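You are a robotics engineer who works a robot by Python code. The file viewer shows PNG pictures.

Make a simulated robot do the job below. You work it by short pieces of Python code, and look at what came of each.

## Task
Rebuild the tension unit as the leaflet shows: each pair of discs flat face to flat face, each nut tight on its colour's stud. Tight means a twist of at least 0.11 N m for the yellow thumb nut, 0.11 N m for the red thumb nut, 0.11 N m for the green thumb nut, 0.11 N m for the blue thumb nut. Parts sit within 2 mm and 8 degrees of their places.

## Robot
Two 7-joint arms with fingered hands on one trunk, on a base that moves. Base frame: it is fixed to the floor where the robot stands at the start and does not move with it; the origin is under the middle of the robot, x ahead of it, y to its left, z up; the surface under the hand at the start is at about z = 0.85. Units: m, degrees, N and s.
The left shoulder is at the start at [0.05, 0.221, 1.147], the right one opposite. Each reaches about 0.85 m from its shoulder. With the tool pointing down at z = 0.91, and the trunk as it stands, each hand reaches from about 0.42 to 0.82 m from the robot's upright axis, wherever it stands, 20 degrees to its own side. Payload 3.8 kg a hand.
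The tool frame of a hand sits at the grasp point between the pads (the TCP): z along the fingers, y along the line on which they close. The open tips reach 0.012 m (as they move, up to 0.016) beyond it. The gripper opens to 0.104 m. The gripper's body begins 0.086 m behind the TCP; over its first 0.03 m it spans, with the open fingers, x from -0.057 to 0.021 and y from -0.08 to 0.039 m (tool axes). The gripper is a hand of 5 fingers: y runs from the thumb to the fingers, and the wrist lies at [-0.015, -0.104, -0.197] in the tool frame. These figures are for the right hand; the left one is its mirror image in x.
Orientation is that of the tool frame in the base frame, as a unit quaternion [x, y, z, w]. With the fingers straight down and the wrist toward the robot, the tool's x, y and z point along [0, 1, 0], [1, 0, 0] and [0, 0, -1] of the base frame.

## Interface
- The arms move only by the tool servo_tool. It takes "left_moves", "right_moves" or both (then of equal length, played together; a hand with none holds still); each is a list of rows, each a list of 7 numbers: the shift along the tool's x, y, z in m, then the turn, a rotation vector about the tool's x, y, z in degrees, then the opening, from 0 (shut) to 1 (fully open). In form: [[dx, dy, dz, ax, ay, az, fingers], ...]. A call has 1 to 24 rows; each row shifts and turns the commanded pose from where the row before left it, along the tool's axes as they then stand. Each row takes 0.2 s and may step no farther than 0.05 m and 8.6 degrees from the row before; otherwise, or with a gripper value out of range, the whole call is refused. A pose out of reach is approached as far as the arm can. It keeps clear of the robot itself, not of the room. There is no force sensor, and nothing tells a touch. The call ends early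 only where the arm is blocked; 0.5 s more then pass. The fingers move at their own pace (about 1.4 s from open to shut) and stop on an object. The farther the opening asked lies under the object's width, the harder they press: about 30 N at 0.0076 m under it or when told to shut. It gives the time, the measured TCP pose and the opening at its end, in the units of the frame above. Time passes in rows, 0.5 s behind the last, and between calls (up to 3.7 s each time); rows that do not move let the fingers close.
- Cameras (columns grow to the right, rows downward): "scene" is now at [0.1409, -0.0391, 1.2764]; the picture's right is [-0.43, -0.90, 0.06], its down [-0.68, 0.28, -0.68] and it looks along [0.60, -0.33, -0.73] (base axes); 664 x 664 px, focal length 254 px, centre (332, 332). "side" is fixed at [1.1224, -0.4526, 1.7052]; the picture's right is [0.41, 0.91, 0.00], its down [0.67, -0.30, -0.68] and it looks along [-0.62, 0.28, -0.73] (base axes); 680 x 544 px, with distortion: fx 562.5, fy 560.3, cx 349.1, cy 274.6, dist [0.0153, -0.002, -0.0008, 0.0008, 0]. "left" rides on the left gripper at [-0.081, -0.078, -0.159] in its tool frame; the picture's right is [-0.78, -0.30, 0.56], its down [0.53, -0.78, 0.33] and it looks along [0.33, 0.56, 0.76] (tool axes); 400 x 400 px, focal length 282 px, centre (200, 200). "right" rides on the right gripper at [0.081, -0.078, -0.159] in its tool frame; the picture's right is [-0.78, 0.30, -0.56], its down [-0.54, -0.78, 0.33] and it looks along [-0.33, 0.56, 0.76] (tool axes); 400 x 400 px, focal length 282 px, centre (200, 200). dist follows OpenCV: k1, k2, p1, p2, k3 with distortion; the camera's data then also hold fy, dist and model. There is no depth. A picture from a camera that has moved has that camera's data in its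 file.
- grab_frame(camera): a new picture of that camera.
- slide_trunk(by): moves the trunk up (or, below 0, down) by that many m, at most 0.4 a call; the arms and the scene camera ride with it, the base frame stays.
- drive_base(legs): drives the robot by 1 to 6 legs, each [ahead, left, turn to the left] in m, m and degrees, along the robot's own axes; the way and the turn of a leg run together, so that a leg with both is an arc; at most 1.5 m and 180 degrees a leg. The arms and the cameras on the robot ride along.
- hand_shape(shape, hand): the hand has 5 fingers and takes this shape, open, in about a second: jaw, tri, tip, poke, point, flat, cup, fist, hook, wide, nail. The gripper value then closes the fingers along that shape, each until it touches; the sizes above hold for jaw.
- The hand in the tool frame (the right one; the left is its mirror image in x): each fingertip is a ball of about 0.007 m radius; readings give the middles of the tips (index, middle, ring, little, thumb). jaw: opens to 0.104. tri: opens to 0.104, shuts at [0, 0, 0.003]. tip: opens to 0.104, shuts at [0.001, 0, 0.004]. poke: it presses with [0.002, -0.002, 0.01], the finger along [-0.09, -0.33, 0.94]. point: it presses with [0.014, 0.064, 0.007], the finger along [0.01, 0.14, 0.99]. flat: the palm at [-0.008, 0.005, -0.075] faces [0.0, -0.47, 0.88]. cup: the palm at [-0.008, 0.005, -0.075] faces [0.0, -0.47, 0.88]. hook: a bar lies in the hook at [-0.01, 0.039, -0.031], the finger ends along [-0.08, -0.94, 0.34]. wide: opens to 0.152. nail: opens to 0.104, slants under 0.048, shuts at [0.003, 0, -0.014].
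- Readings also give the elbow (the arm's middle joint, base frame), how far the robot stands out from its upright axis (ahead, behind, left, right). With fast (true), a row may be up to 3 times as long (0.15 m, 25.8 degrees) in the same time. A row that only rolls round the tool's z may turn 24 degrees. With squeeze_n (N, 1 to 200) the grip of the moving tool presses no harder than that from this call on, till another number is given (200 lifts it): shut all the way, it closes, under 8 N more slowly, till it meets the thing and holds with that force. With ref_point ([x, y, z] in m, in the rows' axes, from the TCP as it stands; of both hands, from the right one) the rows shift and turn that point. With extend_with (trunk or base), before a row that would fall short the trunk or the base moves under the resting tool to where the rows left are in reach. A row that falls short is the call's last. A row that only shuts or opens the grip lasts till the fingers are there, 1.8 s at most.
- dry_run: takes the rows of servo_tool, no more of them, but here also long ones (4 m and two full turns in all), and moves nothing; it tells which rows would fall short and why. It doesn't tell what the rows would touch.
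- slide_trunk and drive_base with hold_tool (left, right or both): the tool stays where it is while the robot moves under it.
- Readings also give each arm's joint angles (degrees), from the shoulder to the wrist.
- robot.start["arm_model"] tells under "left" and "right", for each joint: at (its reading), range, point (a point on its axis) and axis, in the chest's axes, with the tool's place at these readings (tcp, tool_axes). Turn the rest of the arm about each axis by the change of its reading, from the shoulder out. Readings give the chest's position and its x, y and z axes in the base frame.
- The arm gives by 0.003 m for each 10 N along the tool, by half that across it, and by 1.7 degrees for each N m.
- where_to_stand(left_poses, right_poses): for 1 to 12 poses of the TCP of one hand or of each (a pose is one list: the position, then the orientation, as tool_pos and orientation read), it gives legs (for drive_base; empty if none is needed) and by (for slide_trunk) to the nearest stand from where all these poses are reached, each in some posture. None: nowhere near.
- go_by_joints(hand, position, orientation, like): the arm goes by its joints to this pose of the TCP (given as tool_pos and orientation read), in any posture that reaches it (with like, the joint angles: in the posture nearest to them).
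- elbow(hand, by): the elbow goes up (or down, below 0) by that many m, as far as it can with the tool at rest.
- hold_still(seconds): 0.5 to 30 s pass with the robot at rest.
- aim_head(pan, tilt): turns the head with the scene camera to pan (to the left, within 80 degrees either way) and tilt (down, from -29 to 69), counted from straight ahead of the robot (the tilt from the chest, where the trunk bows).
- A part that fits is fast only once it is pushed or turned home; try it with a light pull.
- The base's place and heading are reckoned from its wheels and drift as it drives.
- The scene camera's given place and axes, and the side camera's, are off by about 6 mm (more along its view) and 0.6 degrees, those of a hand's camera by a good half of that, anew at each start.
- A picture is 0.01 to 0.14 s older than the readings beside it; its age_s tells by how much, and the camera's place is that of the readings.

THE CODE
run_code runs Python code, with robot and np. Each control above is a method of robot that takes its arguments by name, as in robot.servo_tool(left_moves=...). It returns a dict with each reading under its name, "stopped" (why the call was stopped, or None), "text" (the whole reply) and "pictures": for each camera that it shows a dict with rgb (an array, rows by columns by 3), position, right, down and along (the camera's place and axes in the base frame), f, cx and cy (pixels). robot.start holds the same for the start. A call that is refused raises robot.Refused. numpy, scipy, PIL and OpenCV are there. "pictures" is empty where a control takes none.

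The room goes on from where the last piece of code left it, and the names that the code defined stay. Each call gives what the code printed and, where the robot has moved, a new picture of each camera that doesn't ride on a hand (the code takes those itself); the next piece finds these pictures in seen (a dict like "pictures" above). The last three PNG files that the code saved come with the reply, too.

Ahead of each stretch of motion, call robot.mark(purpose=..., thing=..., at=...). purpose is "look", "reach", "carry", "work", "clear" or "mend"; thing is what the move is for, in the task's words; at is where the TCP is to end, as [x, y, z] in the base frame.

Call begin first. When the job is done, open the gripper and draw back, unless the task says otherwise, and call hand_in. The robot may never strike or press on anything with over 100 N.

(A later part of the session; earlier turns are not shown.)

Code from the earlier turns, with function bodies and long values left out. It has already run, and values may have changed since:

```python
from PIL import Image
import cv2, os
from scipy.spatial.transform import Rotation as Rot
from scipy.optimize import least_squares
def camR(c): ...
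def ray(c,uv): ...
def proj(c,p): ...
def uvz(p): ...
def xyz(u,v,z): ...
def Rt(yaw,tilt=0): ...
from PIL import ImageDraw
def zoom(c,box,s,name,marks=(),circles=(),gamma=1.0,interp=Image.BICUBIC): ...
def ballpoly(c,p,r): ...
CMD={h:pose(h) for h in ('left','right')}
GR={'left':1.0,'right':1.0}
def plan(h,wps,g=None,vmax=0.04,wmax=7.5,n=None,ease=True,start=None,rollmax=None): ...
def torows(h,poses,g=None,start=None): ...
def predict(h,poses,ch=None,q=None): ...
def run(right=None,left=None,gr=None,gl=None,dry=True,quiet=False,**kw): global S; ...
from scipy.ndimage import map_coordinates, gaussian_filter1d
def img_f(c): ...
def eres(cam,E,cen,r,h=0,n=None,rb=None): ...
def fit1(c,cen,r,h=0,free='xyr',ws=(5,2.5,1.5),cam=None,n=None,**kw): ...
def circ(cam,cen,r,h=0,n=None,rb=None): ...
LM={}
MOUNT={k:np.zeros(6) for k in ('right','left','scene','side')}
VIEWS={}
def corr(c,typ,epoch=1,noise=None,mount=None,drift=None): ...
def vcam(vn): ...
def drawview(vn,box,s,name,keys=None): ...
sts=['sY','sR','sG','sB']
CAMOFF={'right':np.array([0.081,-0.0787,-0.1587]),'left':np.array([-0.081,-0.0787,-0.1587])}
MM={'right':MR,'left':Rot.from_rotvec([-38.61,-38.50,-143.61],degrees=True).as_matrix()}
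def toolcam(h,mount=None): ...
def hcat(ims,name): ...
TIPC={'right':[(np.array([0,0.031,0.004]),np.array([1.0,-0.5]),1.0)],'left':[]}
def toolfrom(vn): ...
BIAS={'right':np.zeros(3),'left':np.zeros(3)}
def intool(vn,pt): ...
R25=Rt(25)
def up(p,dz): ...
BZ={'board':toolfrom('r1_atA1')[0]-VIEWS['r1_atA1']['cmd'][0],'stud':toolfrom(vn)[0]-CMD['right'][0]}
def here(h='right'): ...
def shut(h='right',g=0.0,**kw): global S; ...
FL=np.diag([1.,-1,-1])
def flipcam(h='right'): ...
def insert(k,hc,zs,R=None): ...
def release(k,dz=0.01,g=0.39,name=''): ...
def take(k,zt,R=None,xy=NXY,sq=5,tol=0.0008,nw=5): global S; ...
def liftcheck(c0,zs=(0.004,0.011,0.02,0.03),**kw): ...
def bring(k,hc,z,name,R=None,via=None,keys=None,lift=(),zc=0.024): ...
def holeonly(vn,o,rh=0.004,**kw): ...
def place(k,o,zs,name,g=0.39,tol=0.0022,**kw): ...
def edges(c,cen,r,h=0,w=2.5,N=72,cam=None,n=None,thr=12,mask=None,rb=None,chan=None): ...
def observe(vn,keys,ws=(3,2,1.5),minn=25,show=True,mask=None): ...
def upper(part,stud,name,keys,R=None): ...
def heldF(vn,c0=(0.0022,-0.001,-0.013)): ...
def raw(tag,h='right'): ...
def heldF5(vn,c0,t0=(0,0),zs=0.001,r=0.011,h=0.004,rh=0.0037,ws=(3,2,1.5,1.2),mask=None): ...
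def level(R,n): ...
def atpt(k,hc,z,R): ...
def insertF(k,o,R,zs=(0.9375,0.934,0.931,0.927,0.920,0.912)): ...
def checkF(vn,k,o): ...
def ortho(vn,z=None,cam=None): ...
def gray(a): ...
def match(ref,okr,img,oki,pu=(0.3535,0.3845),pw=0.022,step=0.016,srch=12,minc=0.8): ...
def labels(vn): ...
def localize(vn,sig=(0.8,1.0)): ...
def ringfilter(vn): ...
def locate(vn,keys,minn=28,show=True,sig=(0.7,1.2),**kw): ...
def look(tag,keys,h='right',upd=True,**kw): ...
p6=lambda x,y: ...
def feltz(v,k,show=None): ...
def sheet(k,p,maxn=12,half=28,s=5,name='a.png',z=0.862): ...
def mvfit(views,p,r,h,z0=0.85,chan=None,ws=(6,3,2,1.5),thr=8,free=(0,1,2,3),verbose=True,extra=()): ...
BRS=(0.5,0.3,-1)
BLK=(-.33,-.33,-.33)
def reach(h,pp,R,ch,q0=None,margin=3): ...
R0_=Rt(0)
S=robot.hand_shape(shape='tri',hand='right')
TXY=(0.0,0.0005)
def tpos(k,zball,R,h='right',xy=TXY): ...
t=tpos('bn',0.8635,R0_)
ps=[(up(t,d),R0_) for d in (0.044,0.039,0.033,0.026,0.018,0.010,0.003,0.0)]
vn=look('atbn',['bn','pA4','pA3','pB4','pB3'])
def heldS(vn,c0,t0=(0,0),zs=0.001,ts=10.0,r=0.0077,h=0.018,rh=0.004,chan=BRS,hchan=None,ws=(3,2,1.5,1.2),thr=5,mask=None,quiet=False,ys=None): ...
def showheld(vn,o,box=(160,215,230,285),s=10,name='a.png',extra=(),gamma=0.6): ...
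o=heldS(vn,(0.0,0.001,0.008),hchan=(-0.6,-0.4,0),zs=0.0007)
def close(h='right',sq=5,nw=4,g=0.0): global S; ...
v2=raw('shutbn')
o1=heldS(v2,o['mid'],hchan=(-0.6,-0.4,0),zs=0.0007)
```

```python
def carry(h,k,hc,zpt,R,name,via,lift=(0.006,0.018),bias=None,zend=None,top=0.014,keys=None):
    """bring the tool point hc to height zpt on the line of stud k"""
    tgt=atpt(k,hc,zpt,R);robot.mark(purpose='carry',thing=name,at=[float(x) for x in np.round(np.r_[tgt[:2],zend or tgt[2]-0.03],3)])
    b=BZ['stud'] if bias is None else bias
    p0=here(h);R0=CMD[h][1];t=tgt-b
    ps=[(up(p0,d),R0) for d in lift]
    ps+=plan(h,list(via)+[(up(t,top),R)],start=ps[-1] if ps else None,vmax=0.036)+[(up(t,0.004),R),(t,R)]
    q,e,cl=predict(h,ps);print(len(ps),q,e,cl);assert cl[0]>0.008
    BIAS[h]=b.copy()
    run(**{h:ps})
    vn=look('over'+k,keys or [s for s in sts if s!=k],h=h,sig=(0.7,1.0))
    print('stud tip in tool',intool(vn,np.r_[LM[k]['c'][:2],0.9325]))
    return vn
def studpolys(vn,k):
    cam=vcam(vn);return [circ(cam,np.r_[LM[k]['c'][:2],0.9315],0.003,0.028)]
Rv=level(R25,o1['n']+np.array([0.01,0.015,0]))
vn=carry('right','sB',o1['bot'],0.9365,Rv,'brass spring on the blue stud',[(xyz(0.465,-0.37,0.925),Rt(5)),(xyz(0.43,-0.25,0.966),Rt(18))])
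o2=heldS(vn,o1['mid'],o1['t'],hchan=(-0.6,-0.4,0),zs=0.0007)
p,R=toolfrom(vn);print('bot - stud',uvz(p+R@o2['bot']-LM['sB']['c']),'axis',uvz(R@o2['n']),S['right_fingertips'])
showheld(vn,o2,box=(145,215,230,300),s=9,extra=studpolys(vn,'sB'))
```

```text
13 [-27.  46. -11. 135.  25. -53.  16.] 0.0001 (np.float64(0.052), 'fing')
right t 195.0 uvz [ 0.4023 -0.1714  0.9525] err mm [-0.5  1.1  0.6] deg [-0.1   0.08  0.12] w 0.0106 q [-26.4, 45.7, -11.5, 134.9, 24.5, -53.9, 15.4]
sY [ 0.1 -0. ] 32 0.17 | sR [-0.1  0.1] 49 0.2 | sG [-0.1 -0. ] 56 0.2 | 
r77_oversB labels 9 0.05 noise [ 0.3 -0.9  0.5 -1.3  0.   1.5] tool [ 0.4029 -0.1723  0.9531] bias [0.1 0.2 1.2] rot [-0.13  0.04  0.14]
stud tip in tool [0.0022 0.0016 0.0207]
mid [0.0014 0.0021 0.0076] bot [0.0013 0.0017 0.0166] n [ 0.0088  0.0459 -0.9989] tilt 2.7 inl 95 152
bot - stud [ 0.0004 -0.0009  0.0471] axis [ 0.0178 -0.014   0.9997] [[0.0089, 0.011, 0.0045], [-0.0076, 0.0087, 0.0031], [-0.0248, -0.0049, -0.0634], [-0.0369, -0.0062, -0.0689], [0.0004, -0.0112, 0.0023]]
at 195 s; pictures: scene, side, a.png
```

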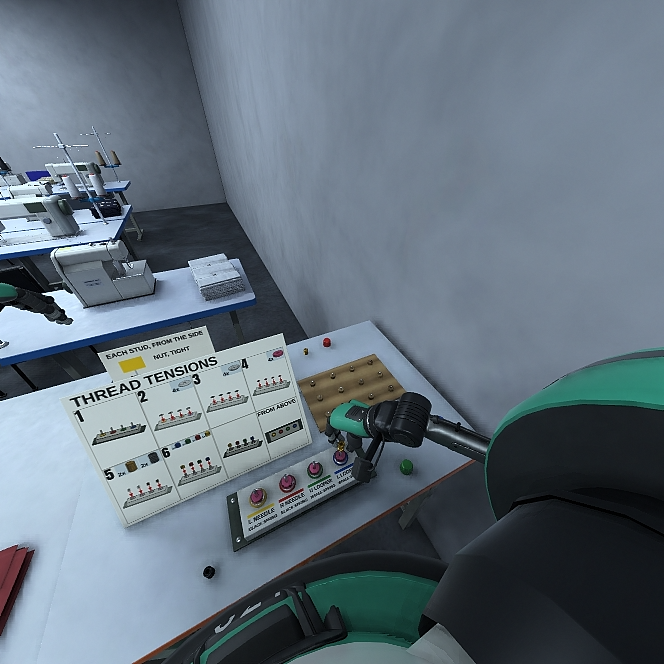

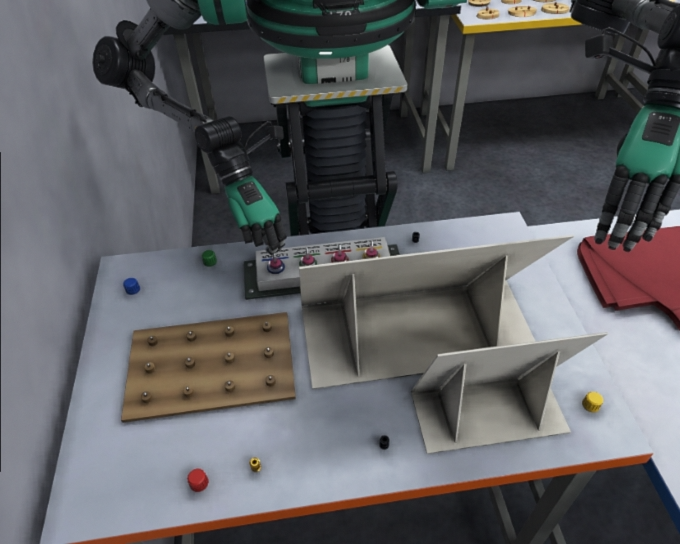

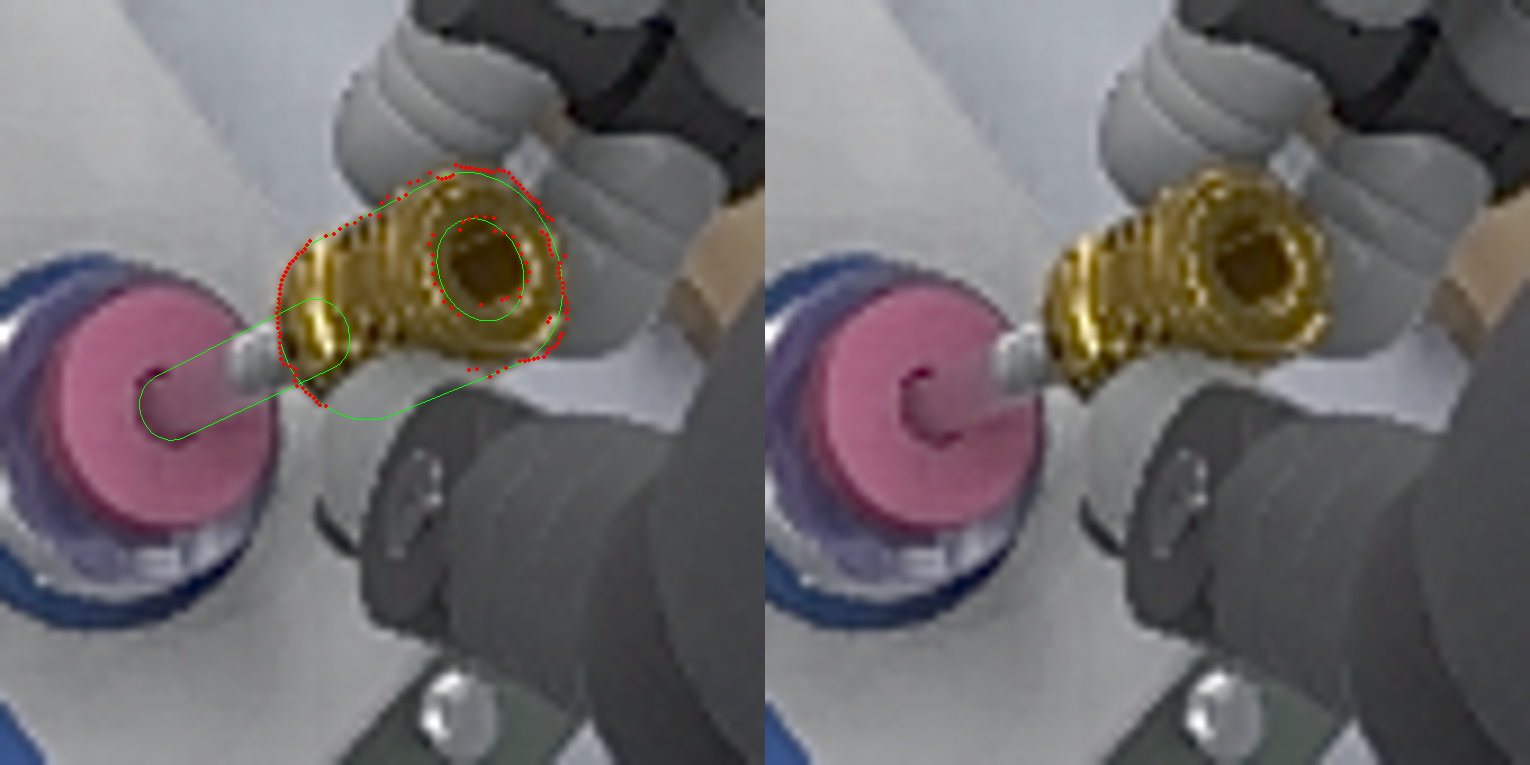

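```python
def insertS(h,k,o,R,zs=(0.9345,0.932,0.929,0.925,0.920),chan=BRS,hchan=(-0.6,-0.4,0),box=(145,215,230,300),**kw):
    w0=S[h+'_gripper_width']
    run(**{h:[(atpt(k,o['bot'],z,R)-BIAS[h],R) for z in zs]},dry=False)
    vn=look('in'+k,[x for x in sts if x!=k],h=h,upd=False,show=False)
    o2=heldS(vn,o['mid'],o['t'],chan=chan,hchan=hchan,zs=0.0007,**kw);p,R_=toolfrom(vn)
    d=uvz(p+R_@o2['bot']-LM[k]['c']);print('bot - stud',d,'dw',round(S[h+'_gripper_width']-w0,4),'moved',np.round((o2['mid']-o['mid'])*1e3,1))
    showheld(vn,o2,box=box,s=9,extra=studpolys(vn,k))
    return np.hypot(d[0],d[1])<0.002 and np.linalg.norm(o2['mid']-o['mid'])<0.002,o2,vn
ok,o3,vn=insertS('right','sB',o2,Rv)
print(ok)
```

```text
right t 196.5 uvz [ 0.4023 -0.1718  0.9372] err mm [-0.1 -0.2  2. ] deg [-0.17 -0.01  0.11] w 0.01 q [-26.4, 44.6, -13.1, 132.4, 23.1, -51.7, 14.7]
mid [0.0014 0.0023 0.0076] bot [0.0012 0.0015 0.0166] n [ 0.0234  0.089  -0.9958] tilt 5.3 inl 118 148
bot - stud [ 0.0001 -0.0003  0.0303] dw -0.0006 moved [-0.   0.2  0. ]
True
at 196 s; pictures: scene, side, a.png
```

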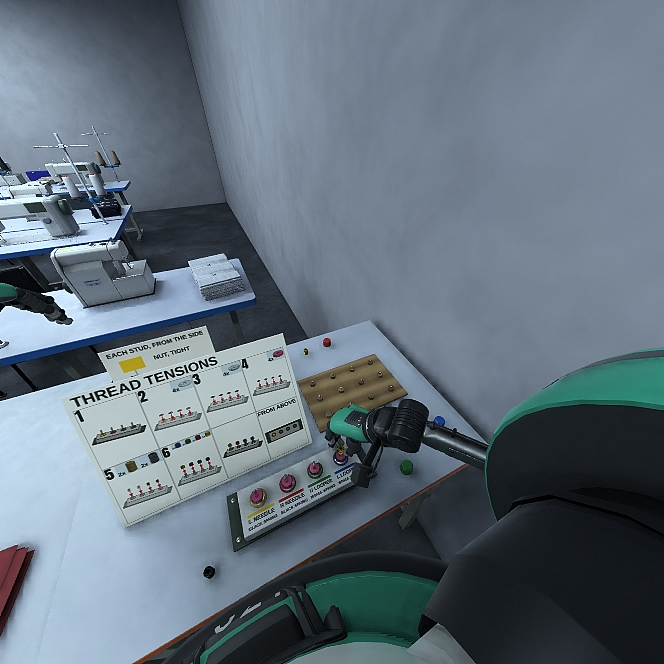

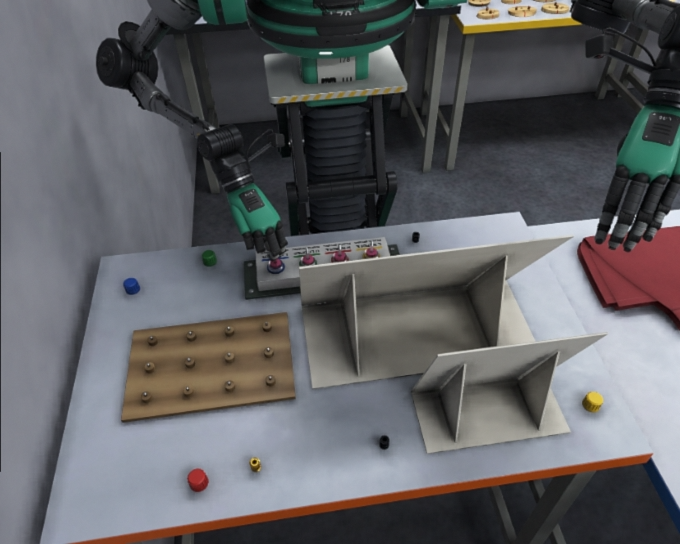

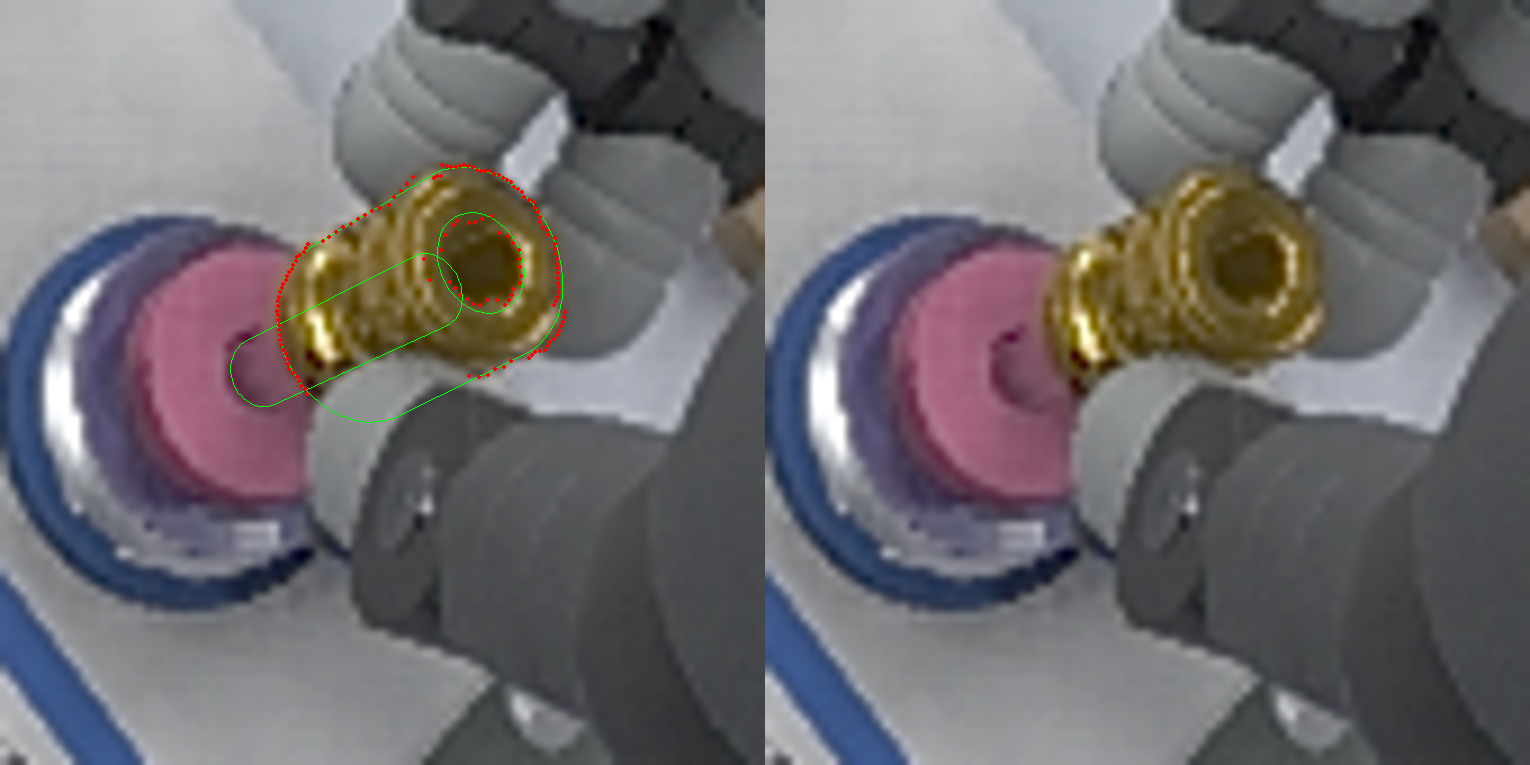

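```python
def letgo(h,k,o,R,zs,g,name):
    run(**{h:[(atpt(k,o['bot'],z,R)-BIAS[h],R) for z in zs]},dry=False,quiet=True)
    robot.mark(purpose='clear',thing=name,at=[float(x) for x in np.round(np.r_[here(h)[:2],0.96],3)])
    shut(h,g=g)
    return look('rel'+k,[x for x in sts if x!=k],h=h,upd=False,show=False)
vn=letgo('right','sB',o3,Rv,(0.914,0.909,0.906),0.28,'brass spring on the blue stud')
cam=vcam(vn)
zoom(VIEWS[vn]['c'],(145,205,245,305),9,'a.png',circles=[circ(cam,np.r_[LM['sB']['c'][:2],0.9215],0.0077,0.018)],gamma=0.7)
print(MOUNT)
```

```text
t 199.1 w 0.0295 [0.0078, 0.0215, 0.0034] [-0.0084, 0.0215, 0.0039] [-0.0001, -0.0219, 0.0027] None
{'right': array([ 0.371 ,  1.358 , -2.9415,  3.2075, -6.0366, -1.3183]), 'left': array([0., 0., 0., 0., 0., 0.]), 'scene': array([  1.817 ,  -5.032 ,  -6.3757, -16.5823,  -1.7164,   4.4403]), 'side': array([-1.9351,  3.5681, -2.2639,  1.667 , -0.5851,  6.3527])}
at 199 s; pictures: scene, side, a.png
```

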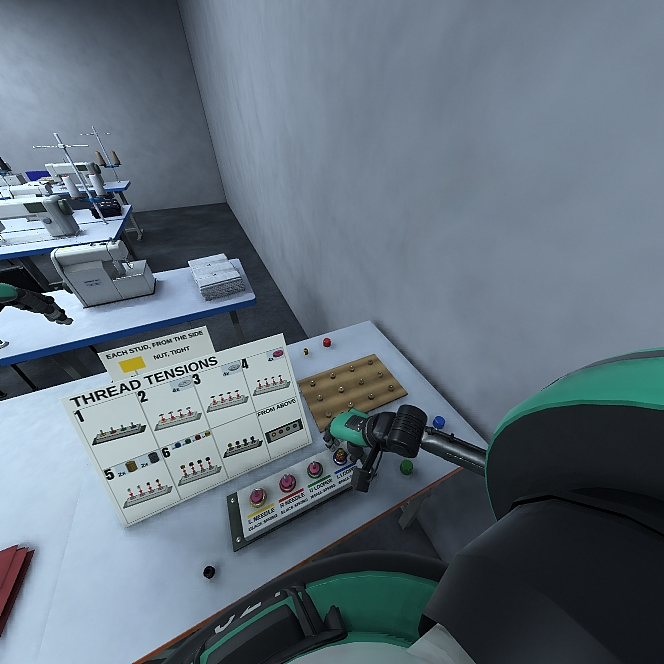

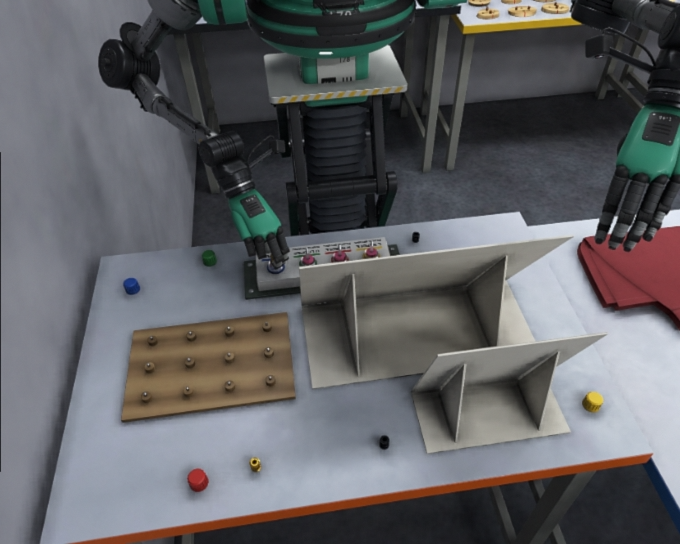

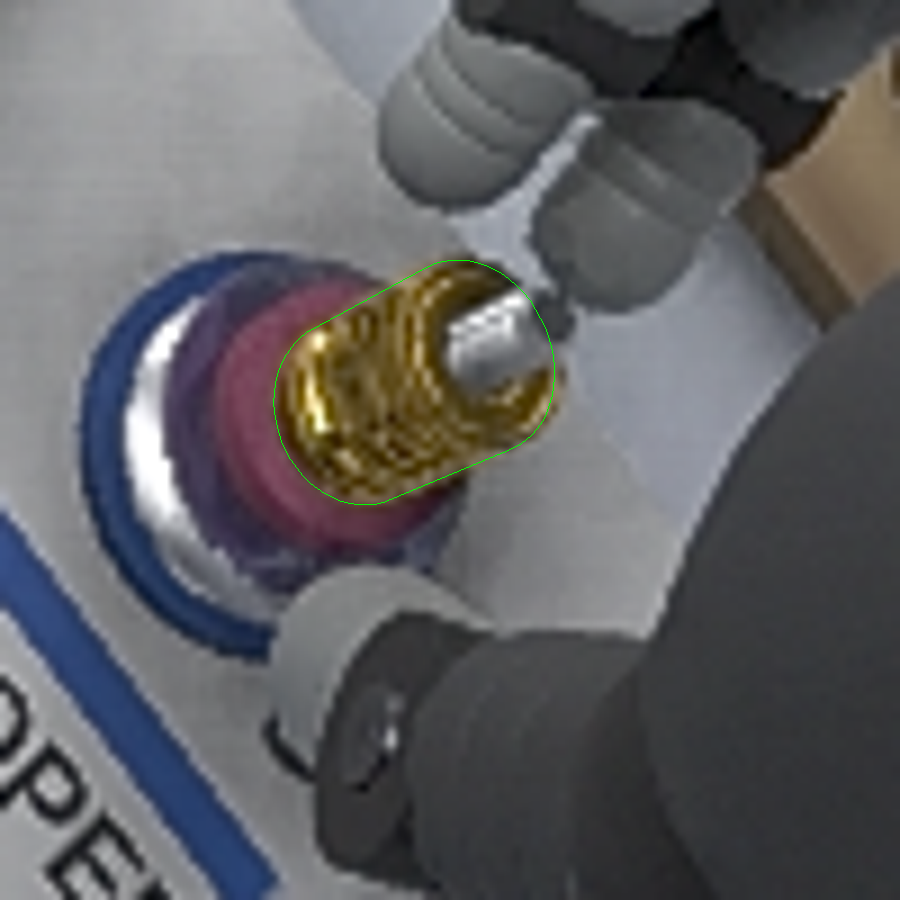

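```python
RL=Rt(-50)
print(CMD['left'][0],GR['left'],TIPC)
p0=here();Rn=CMD['right'][1]
tl=np.r_[LM['kn']['c'][:2],0.925]
pl=plan('left',[(xyz(0.54,0.25,1.19),Rt(-40)),(xyz(0.39,0.17,1.05),Rt(-47)),(up(tl,0.02),RL),(tl,RL)],vmax=0.042)
pr=plan('right',[(up(p0,0.035),Rn),(xyz(0.45,-0.24,0.99),Rt(15)),(xyz(0.66,-0.285,1.03),Rt(5))],n=len(pl))
print(len(pl),len(pr),predict('left',pl),predict('right',pr))
print([uvz(p).round(3) for p,_ in pr[:5]])
d=robot.dry_run(left_moves=torows('left',pl),right_moves=torows('right',pr));print(d['text'])
```

```text
[0.7421 0.0976 1.21  ] 1.0 {'right': [(array([0.   , 0.031, 0.004]), array([ 1. , -0.5]), 1.0)], 'left': []}
15 15 (array([ 31.,  75., -84., 135.,  19., -34.,  34.]), np.float64(0.0049), (np.float64(0.105), 'fing')) (array([ 28.,  37., -20.,  91.,  35., -70.,  12.]), np.float64(0.0), (np.float64(0.089), 'upper'))
[array([ 0.403, -0.171,  0.94 ]), array([ 0.403, -0.171,  0.956]), array([ 0.407, -0.179,  0.967]), array([ 0.419, -0.2  ,  0.977]), array([ 0.437, -0.225,  0.984])]
every row is in reach
left fingertips at the last pose, as now bent (base frame): [[0.378, -0.008, 0.922], [0.394, -0.001, 0.921], [0.41, 0.005, 0.925], [0.422, 0.014, 0.944], [0.334, 0.101, 0.923]]
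right fingertips at the last pose, as now bent (base frame): [[0.583, -0.444, 1.027], [0.581, -0.46, 1.027], [0.548, -0.471, 1.087], [0.546, -0.483, 1.094], [0.539, -0.444, 1.028]]
at 199 s; pictures: scene, side
```

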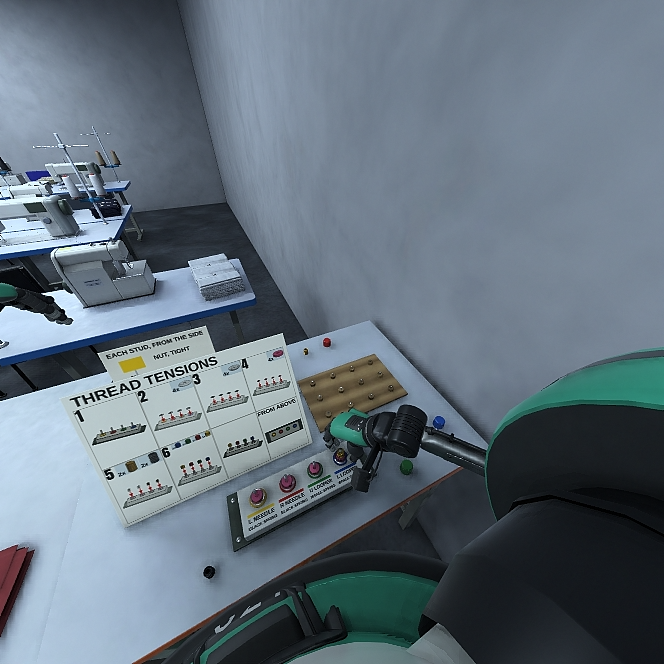

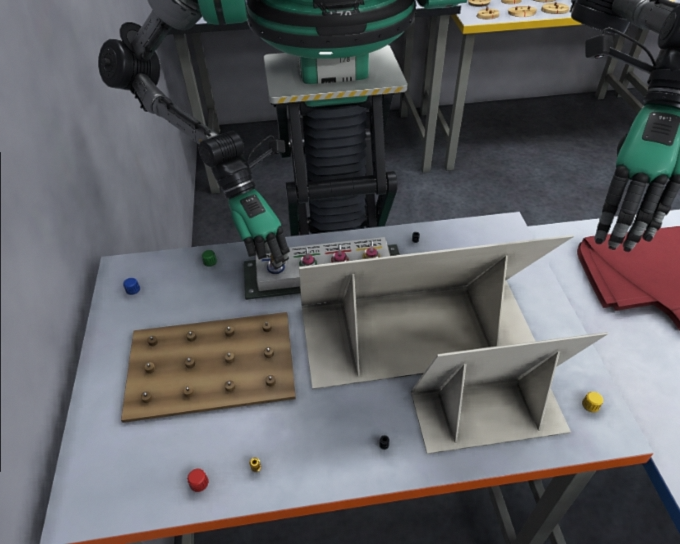

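```python
pl=plan('left',[(xyz(0.55,0.25,1.19),Rt(-40)),(xyz(0.42,0.175,1.04),Rt(-47)),(tl+xyz(0.012,0.003,0.025),RL),(tl,RL)],vmax=0.042)
pr=plan('right',[(up(p0,0.035),Rn),(xyz(0.45,-0.24,0.99),Rt(15)),(xyz(0.66,-0.285,1.03),Rt(5))],n=len(pl))
print(len(pl),len(pr),predict('left',pl))
robot.mark(purpose='reach',thing='black spring for the yellow stud',at=[float(x) for x in np.round(np.r_[LM['kn']['c'][:2],0.866],3)])
run(right=pr,left=pl)
S=robot.hand_shape(shape='tri',hand='left');GR['left']=1.0
print(S['left_fingertips'])
vl1=look('hovkn',sts+['kn'],h='left',sig=(3,6),upd=False)
print(intool(vl1,LM['kn']['c']))
drawview(vl1,(0,0,400,400),3,'a.png',['kn']+sts);
```

```text
14 14 (array([ 32.,  75., -85., 135.,  19., -34.,  34.]), np.float64(0.0), (np.float64(0.097), 'fing'))
right t 202.7 uvz [ 0.6585 -0.2851  1.0309] err mm [-1.5 -0.1  0.9] deg [-0.07  0.09  0.23] w 0.0295 q [28.0, 36.4, -19.5, 91.2, 34.8, -70.2, 12.2]
left t 202.7 uvz [0.3335 0.1417 0.9244] err mm [-0.7  2.3 -0.6] deg [ 0.02 -0.11  0.01] w 0.1037 q [31.0, 75.4, -84.2, 135.0, 19.0, -33.2, 33.6]
[[-0.008, 0.0576, 0.003], [0.0084, 0.0593, 0.0041], [0.0253, -0.0073, -0.0517], [0.0368, -0.009, -0.0571], [-0.0001, -0.0592, 0.0013]]
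sY [ 0. -0.] 49 0.19 | sR [-0.2  0.1] 48 0.16 | sG [-0.1  0.1] 51 0.2 | kn [ 1.7 -1.4] 72 0.21 | 
l80_hovkn labels 10 0.12 noise [-1.8  1.4  6.2  6.3 -3.3  7.9] tool [0.3329 0.1444 0.9298] bias [-1.3  5.   4.8] rot [ 0.37 -0.24  0.46]
[-0.0027  0.0049  0.0618]
at 204 s; pictures: scene, side, a.png
```

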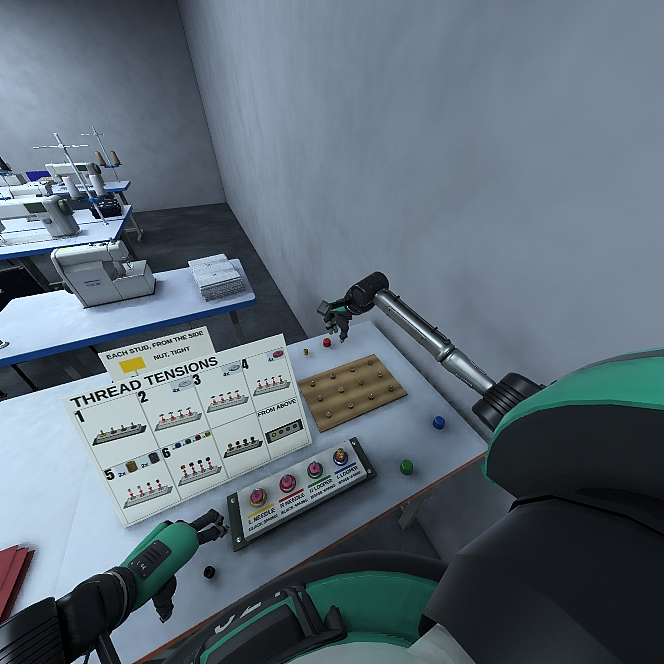

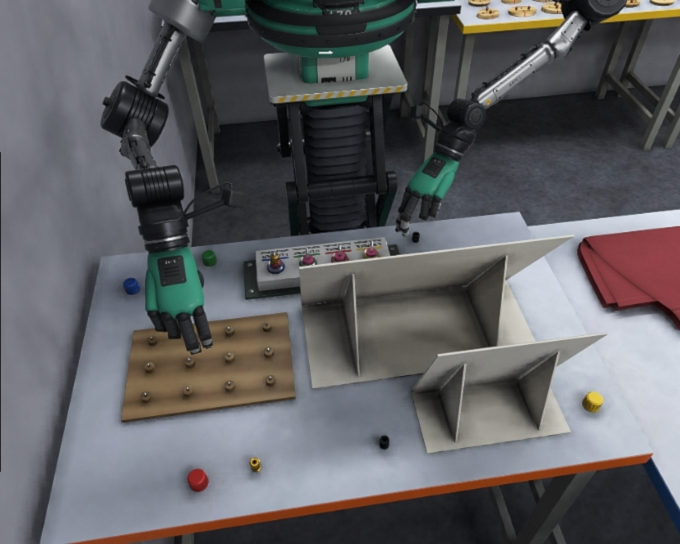

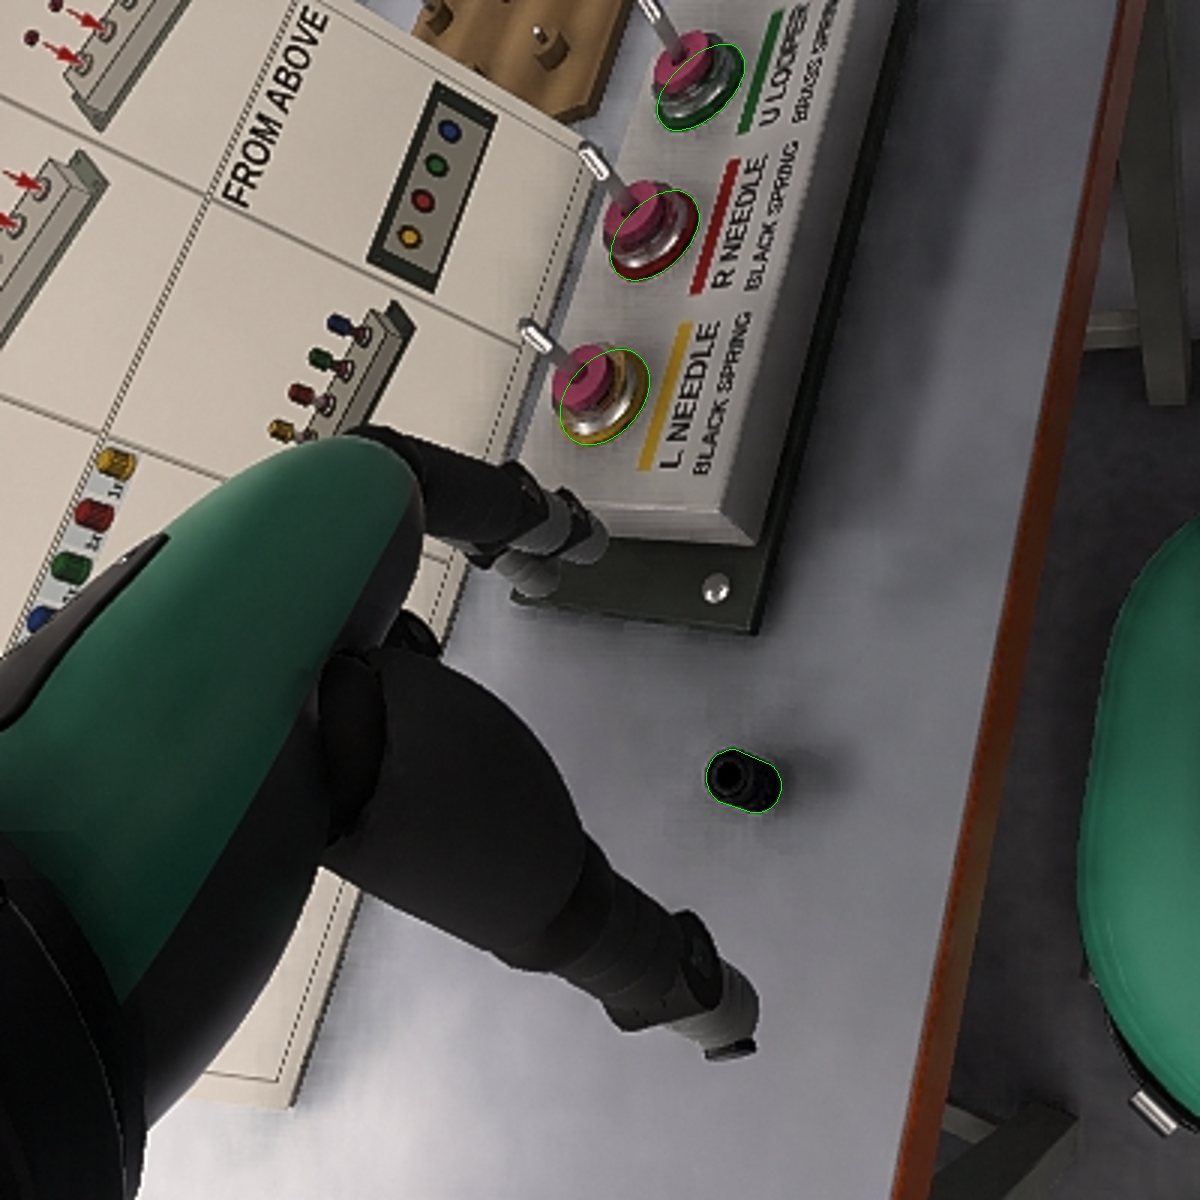

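```python
A=np.asarray(VIEWS['r74_hovbn']['c']['rgb']).astype(np.float32);B=np.asarray(VIEWS[vl1]['c']['rgb'])[:,::-1].astype(np.float32)
ga=(255*(A/255)**0.6).astype(np.uint8);gb=(255*(B/255)**0.45).astype(np.uint8)
im=Image.new('RGB',(1560,1560))
box=(140,130,400,390)
im.paste(Image.fromarray(ga).crop(box).resize((780,780),Image.BICUBIC),(0,0));im.paste(Image.fromarray(gb).crop(box).resize((780,780),Image.BICUBIC),(780,0))
ea=cv2.Canny(cv2.resize(ga[130:390,140:400],None,fx=3,fy=3,interpolation=cv2.INTER_CUBIC),20,50);eb=cv2.Canny(cv2.resize(gb[130:390,140:400],None,fx=3,fy=3,interpolation=cv2.INTER_CUBIC),20,50)
im.paste(Image.fromarray(np.dstack([ea,eb,eb])),(0,780));im.crop((0,0,1560,1560)).save('a.png')
print(VIEWS['r74_hovbn']['S']['right_fingertips'],S['left_fingertips'],MM,CAMOFF)
```

```text
[[0.0077, 0.0558, 0.0043], [-0.0091, 0.0557, 0.0044], [-0.0257, -0.0073, -0.0551], [-0.036, -0.0078, -0.0614], [0.0005, -0.0578, 0.0015]] [[-0.008, 0.0576, 0.003], [0.0084, 0.0593, 0.0041], [0.0253, -0.0073, -0.0517], [0.0368, -0.009, -0.0571], [-0.0001, -0.0592, 0.0013]] {'right': array([[-0.776 , -0.5349, -0.3341],
       [ 0.2961, -0.7767,  0.5559],
       [-0.5569,  0.3325,  0.7611]]), 'left': array([[-0.776 ,  0.5349,  0.3341],
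       [-0.2961, -0.7767,  0.5559],
       [ 0.5569,  0.3325,  0.7611]])} {'right': array([ 0.081 , -0.0787, -0.1587]), 'left': array([-0.081 , -0.0787, -0.1587])}
at 204 s; pictures: a.png
```

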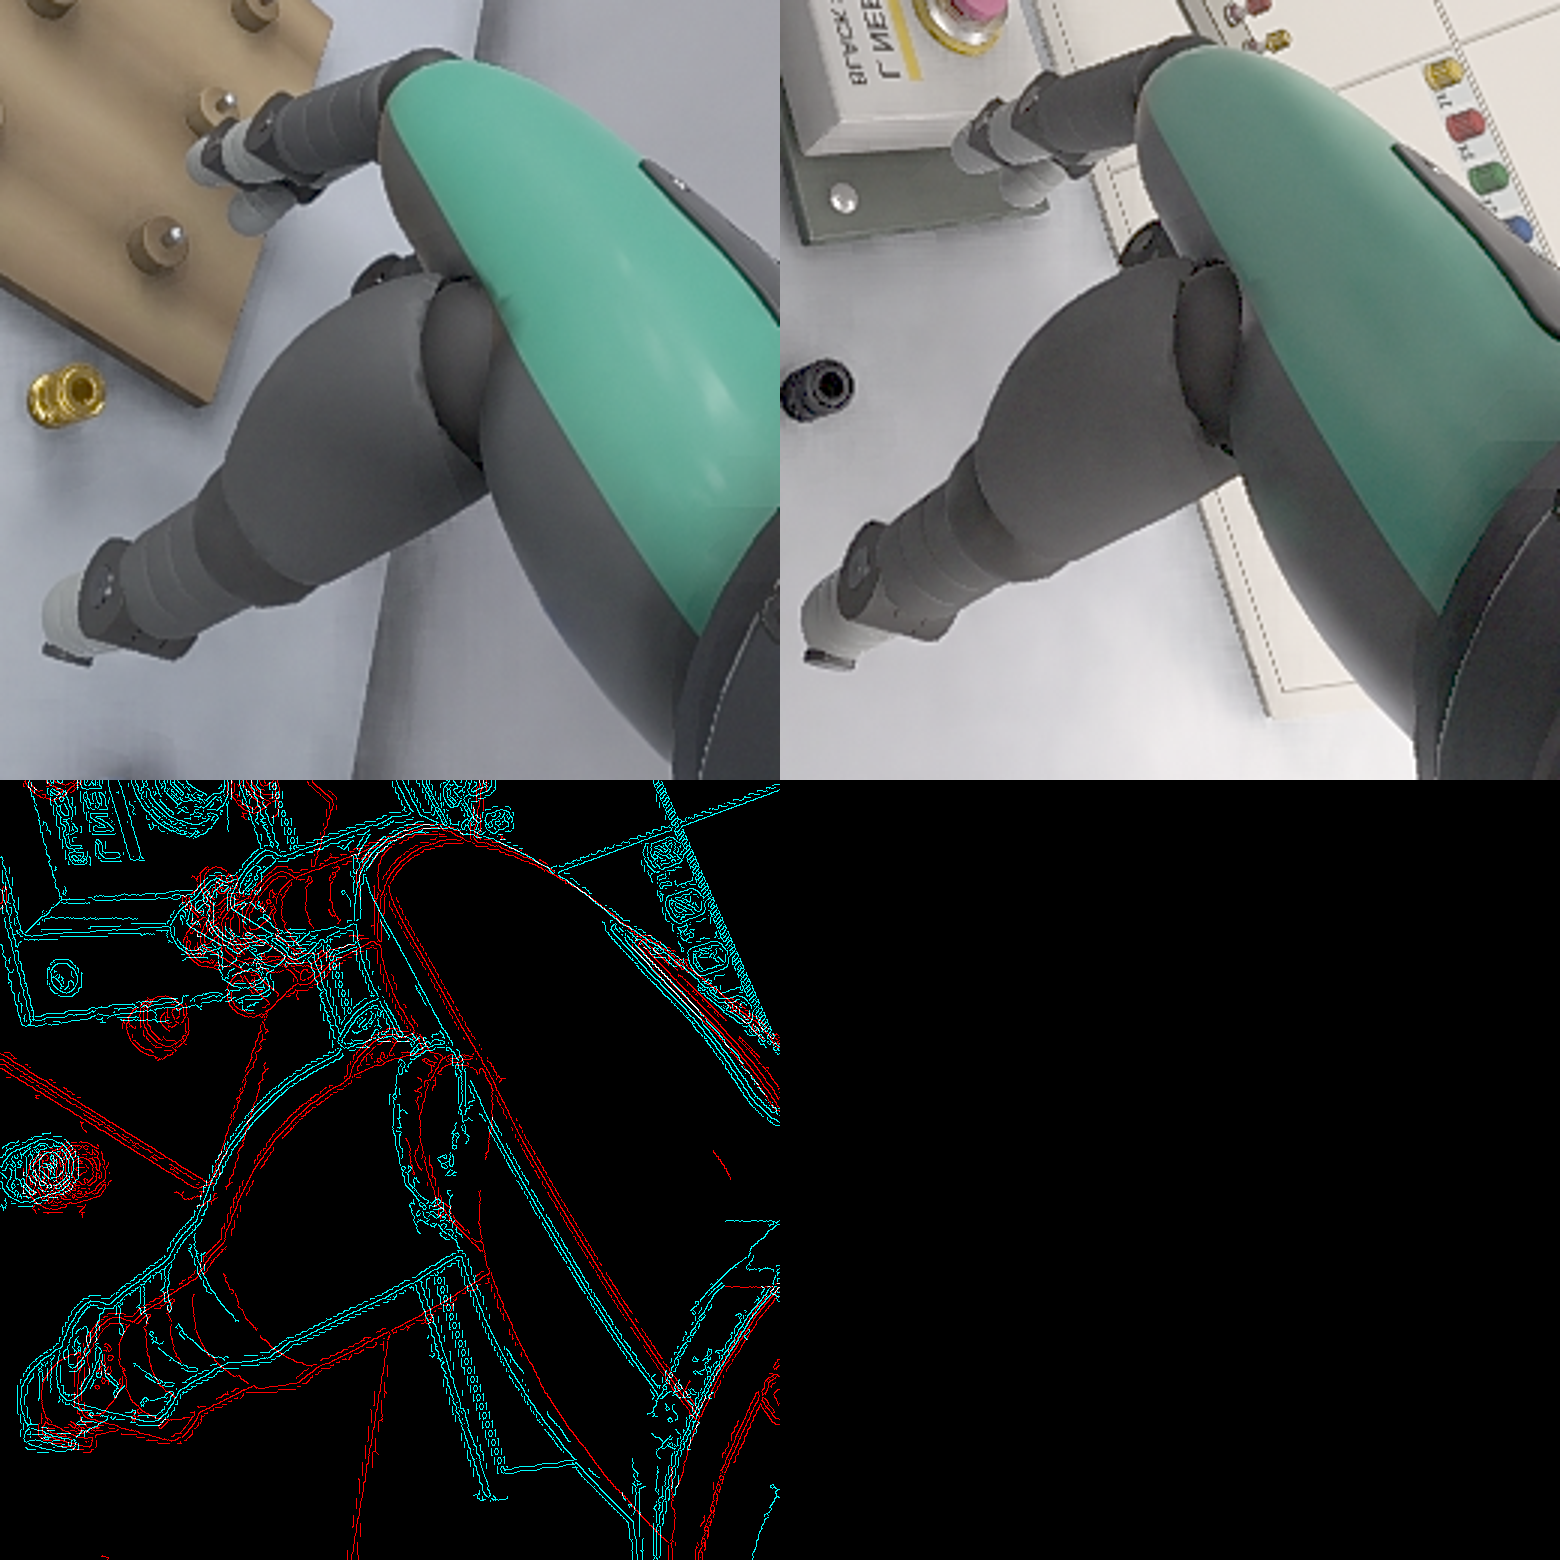

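```python
tcR=toolcam('right')
FE=[((643,160),(618,144),0.006),((681,184),(656,169),0.004),((700,636),(661,617),0.012),((387,105),(363,92),0.019),((472,278),(449,261),0.016)]
LF=[]
for a,b,x in FE:
    o_,d_=ray(tcR,(140+a[0]/3,130+a[1]/3));P=o_+d_*(x-o_[0])/d_[0]
    LF.append((P*[-1,1,1],np.array([400-(140+b[0]/3),130+b[1]/3])));print(P,np.linalg.norm(P-o_).round(3))
def calibL(vns,extra=()):
    cams=[(vcam(v),VIEWS[v]) for v in vns]
    def f(x):
        m=x[:6];b=x[6:9];out=[m/np.array([3,3,4,6,6,6.]),b/np.array([2,2.5,1.2])]
        tc=toolcam('left',m)
        for P,uv in LF: out.append((proj(tc,P)-uv)/0.9)
        for P,uv,s in extra: out.append((proj(tc,P)-uv)/s)
        for cam,v in cams:
            c2=corr(v['c'],'left',1,None,m)
            out.append(((cam['position']-c2['position'])*1e3-b)/1.0);out.append(Rot.from_matrix(camR(cam)@camR(c2).T).as_rotvec()*1e3/2.5)
        return np.concatenate(out)
    s=least_squares(f,np.r_[MOUNT['left'],0,0,0]);sd_=np.sqrt(np.diag(np.linalg.inv(s.jac.T@s.jac)))
    print('mount',s.x[:6].round(1),'+-',sd_[:6].round(1),'off',s.x[6:].round(1),'res',s.fun[9:].round(1))
    return s.x[:6]
def setL(m,vns):
    cams={v:vcam(v) for v in vns};MOUNT['left']=m
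    for v in vns:
        c2=corr(VIEWS[v]['c'],'left',1,None)
        VIEWS[v]['noise']=np.r_[(cams[v]['position']-c2['position'])*1e3,Rot.from_matrix(camR(cams[v])@camR(c2).T).as_rotvec()*1e3]
VIEWS[vl1]['obs'].pop('kn');localize(vl1,(4,8));print(VIEWS[vl1]['noise'])
m=calibL([vl1]);setL(m,[vl1])
f=fit1(VIEWS[vl1]['c'],LM['kn']['c'],0.0077,0.018,free='xy',cam=vcam(vl1),chan=BLK);print(uvz(f['c']),uvz(LM['kn']['c']),f['n'],f['rms'])
p,R=toolfrom(vl1);print('bias',uvz(p-CMD['left'][0])*1e3,intool(vl1,f['c']))
tcL=toolcam('left')
i1=zoom(VIEWS[vl1]['c'],(140,140,280,370),6,None,circles=[ballpoly(tcL,np.array(S['left_fingertips'][i]),0.007) for i in (0,1,4)],gamma=0.5)
i2=zoom(VIEWS['r74_hovbn']['c'],(120,140,260,370),6,None,circles=[ballpoly(tcR,np.array(VIEWS['r74_hovbn']['S']['right_fingertips'][i]),0.007) for i in (0,1,4)],gamma=0.7)
hcat([i1,i2],'a.png')
```

```text
[ 0.006  -0.0016 -0.1149] 0.119
[ 0.004  -0.0057 -0.1183] 0.116
[ 0.012  -0.0588 -0.1228] 0.082
[ 0.019   0.0185 -0.0802] 0.142
[ 0.016  -0.0205 -0.0998] 0.108
[ 0.5527  1.7599  3.1962 -0.3589 -3.4196  0.8192]
mount [-2.8  2.8 -2.1 -1.  -2.5  0.8] +- [0.3 0.3 0.4 2.2 2.1 2.2] off [-0.9 -1.5  0.5] res [ 0.2  0.2  0.5 -0.3 -0.9 -0.3 -0.9  0.1  1.2  0.7 -0.2 -0.2  0.4 -0.5 -0.3  0. ]
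[0.3357 0.1382 0.868 ] [0.3342 0.1394 0.868 ] 72 0.20099041300036777
bias [ 0.0858  0.0441 -0.4358] [0.0002 0.0018 0.0566]
at 204 s; pictures: a.png
```

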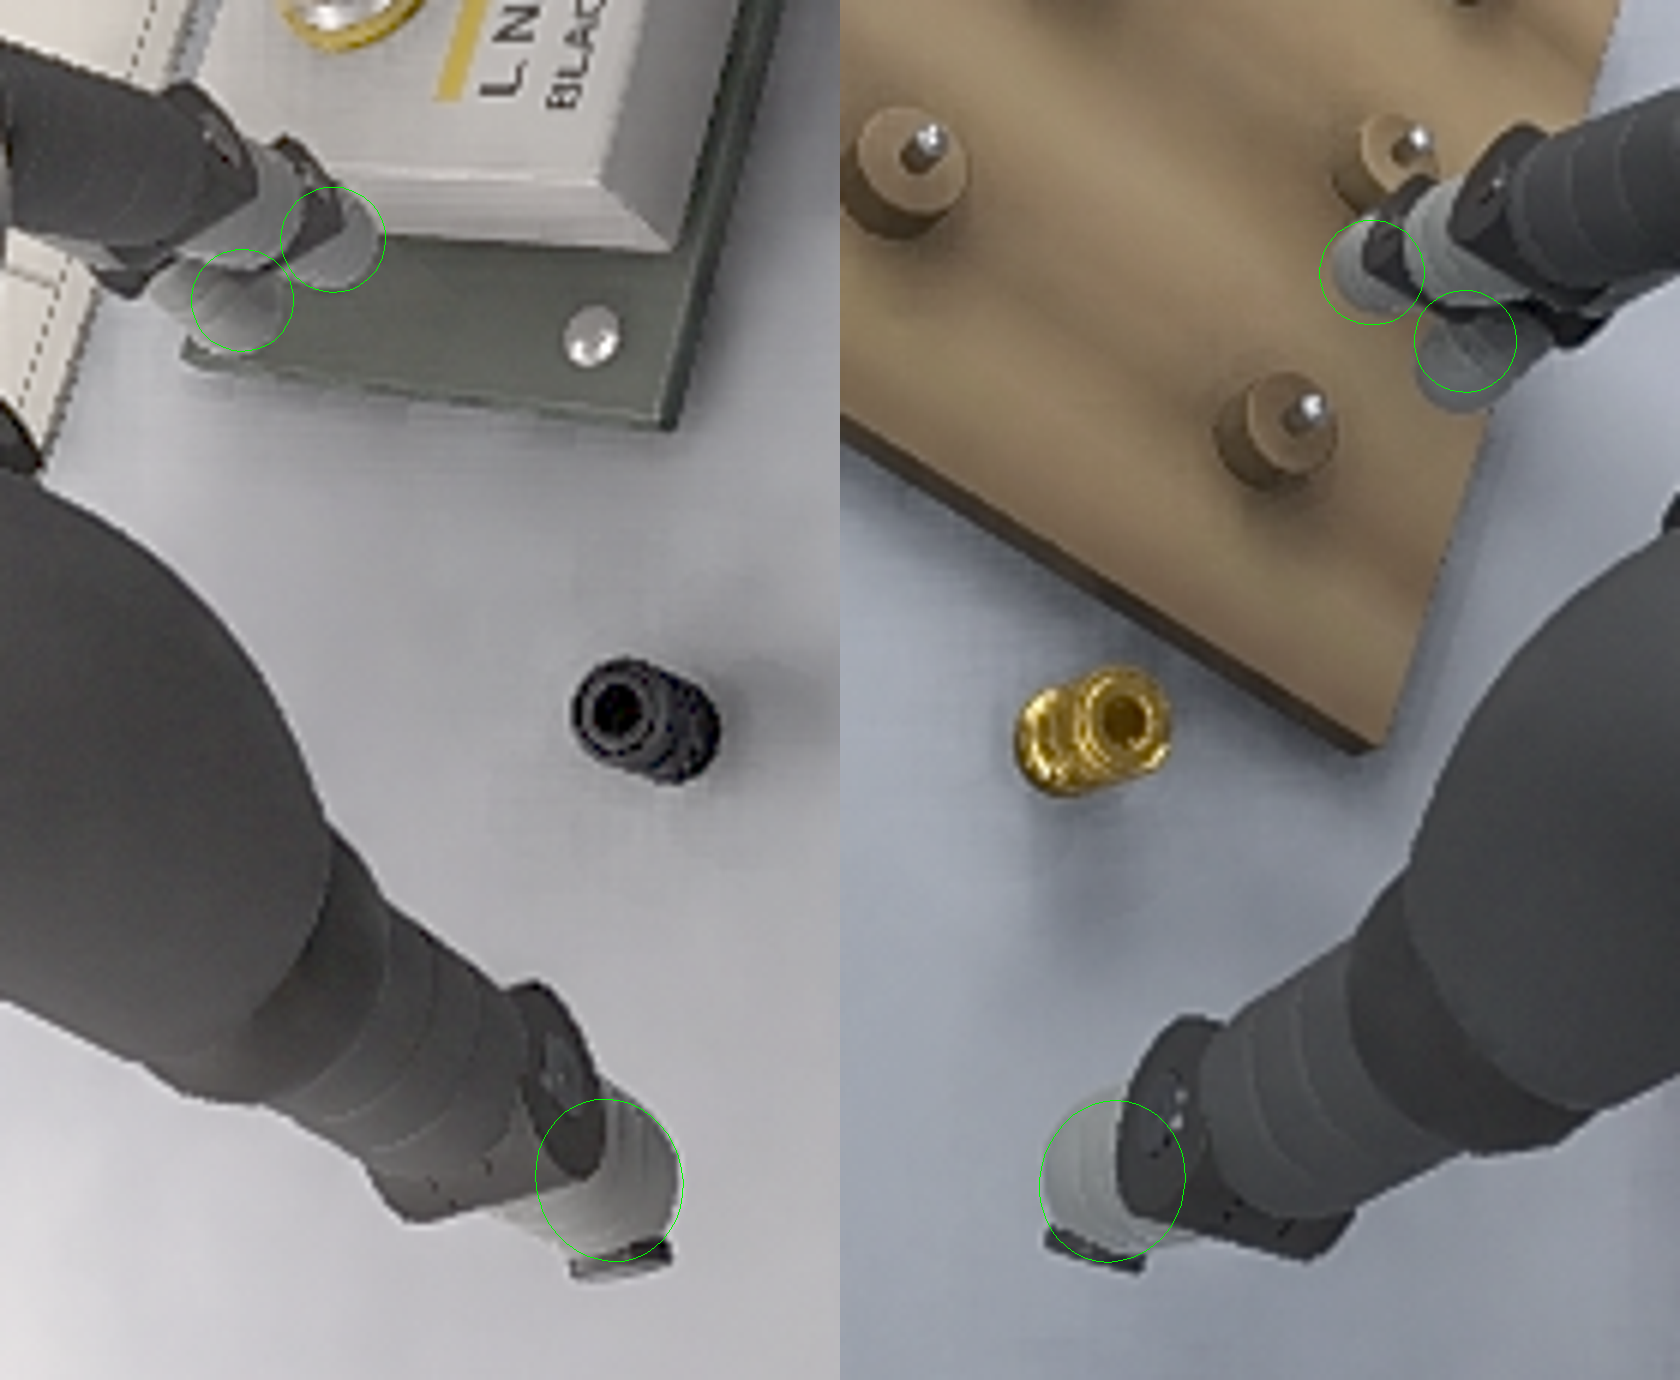

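```python
LM['kn']['c']=np.r_[f['c'][:2],0.868];BIAS['left']=p-CMD['left'][0]
t=tpos('kn',0.862,RL,'left',xy=(0,0.001))
ps=[(up(t,d),RL) for d in (0.053,0.046,0.038,0.029,0.020,0.011,0.003,0.0)]
run(left=ps,gl=0.22,squeeze_n=5)
vl2=look('atkn',sts+['kn'],h='left',sig=(1,2))
print(intool(vl2,LM['kn']['c']),S['left_fingertips'])
LB=(170,215,255,300)
o=heldS(vl2,intool(vl2,LM['kn']['c']-[0,0,0.009]),chan=BLK,hchan=(-.33,-.33,-.33) if False else None,zs=0.0007,thr=3);showheld(vl2,o,box=LB,s=9,gamma=0.5)
```

```text
left t 205.7 uvz [0.336  0.1409 0.8644] err mm [ 1.1  2.  -1.5] deg [ 0.02 -0.11  0.01] w 0.0212 q [25.7, 68.4, -84.3, 124.2, 11.6, -28.7, 36.2]
sY [-0.1  0. ] 47 0.2 | sR [-0.2  0.1] 52 0.23 | kn [ 0.4 -0.2] 55 0.22 | 
l81_atkn labels 6 0.04 noise [-1.5 -1.5  1.2 -1.7  0.3  0.3] tool [0.335  0.1388 0.8656] bias [ 0.  -0.1 -0.3] rot [-0.08 -0.04  0.02]
[ 0.0002  0.0009 -0.0024] [[-0.0088, 0.0182, 0.0046], [0.0087, 0.0181, 0.0042], [0.0247, -0.0072, -0.0544], [0.0359, -0.0076, -0.061], [-0.0003, -0.0188, 0.004]]
mid [0.0002 0.001  0.0066] bot [0.0002 0.001  0.0156] n [-0.0047 -0.0081 -1.    ] tilt 0.5 inl 129 139
at 206 s; pictures: scene, side, a.png
```

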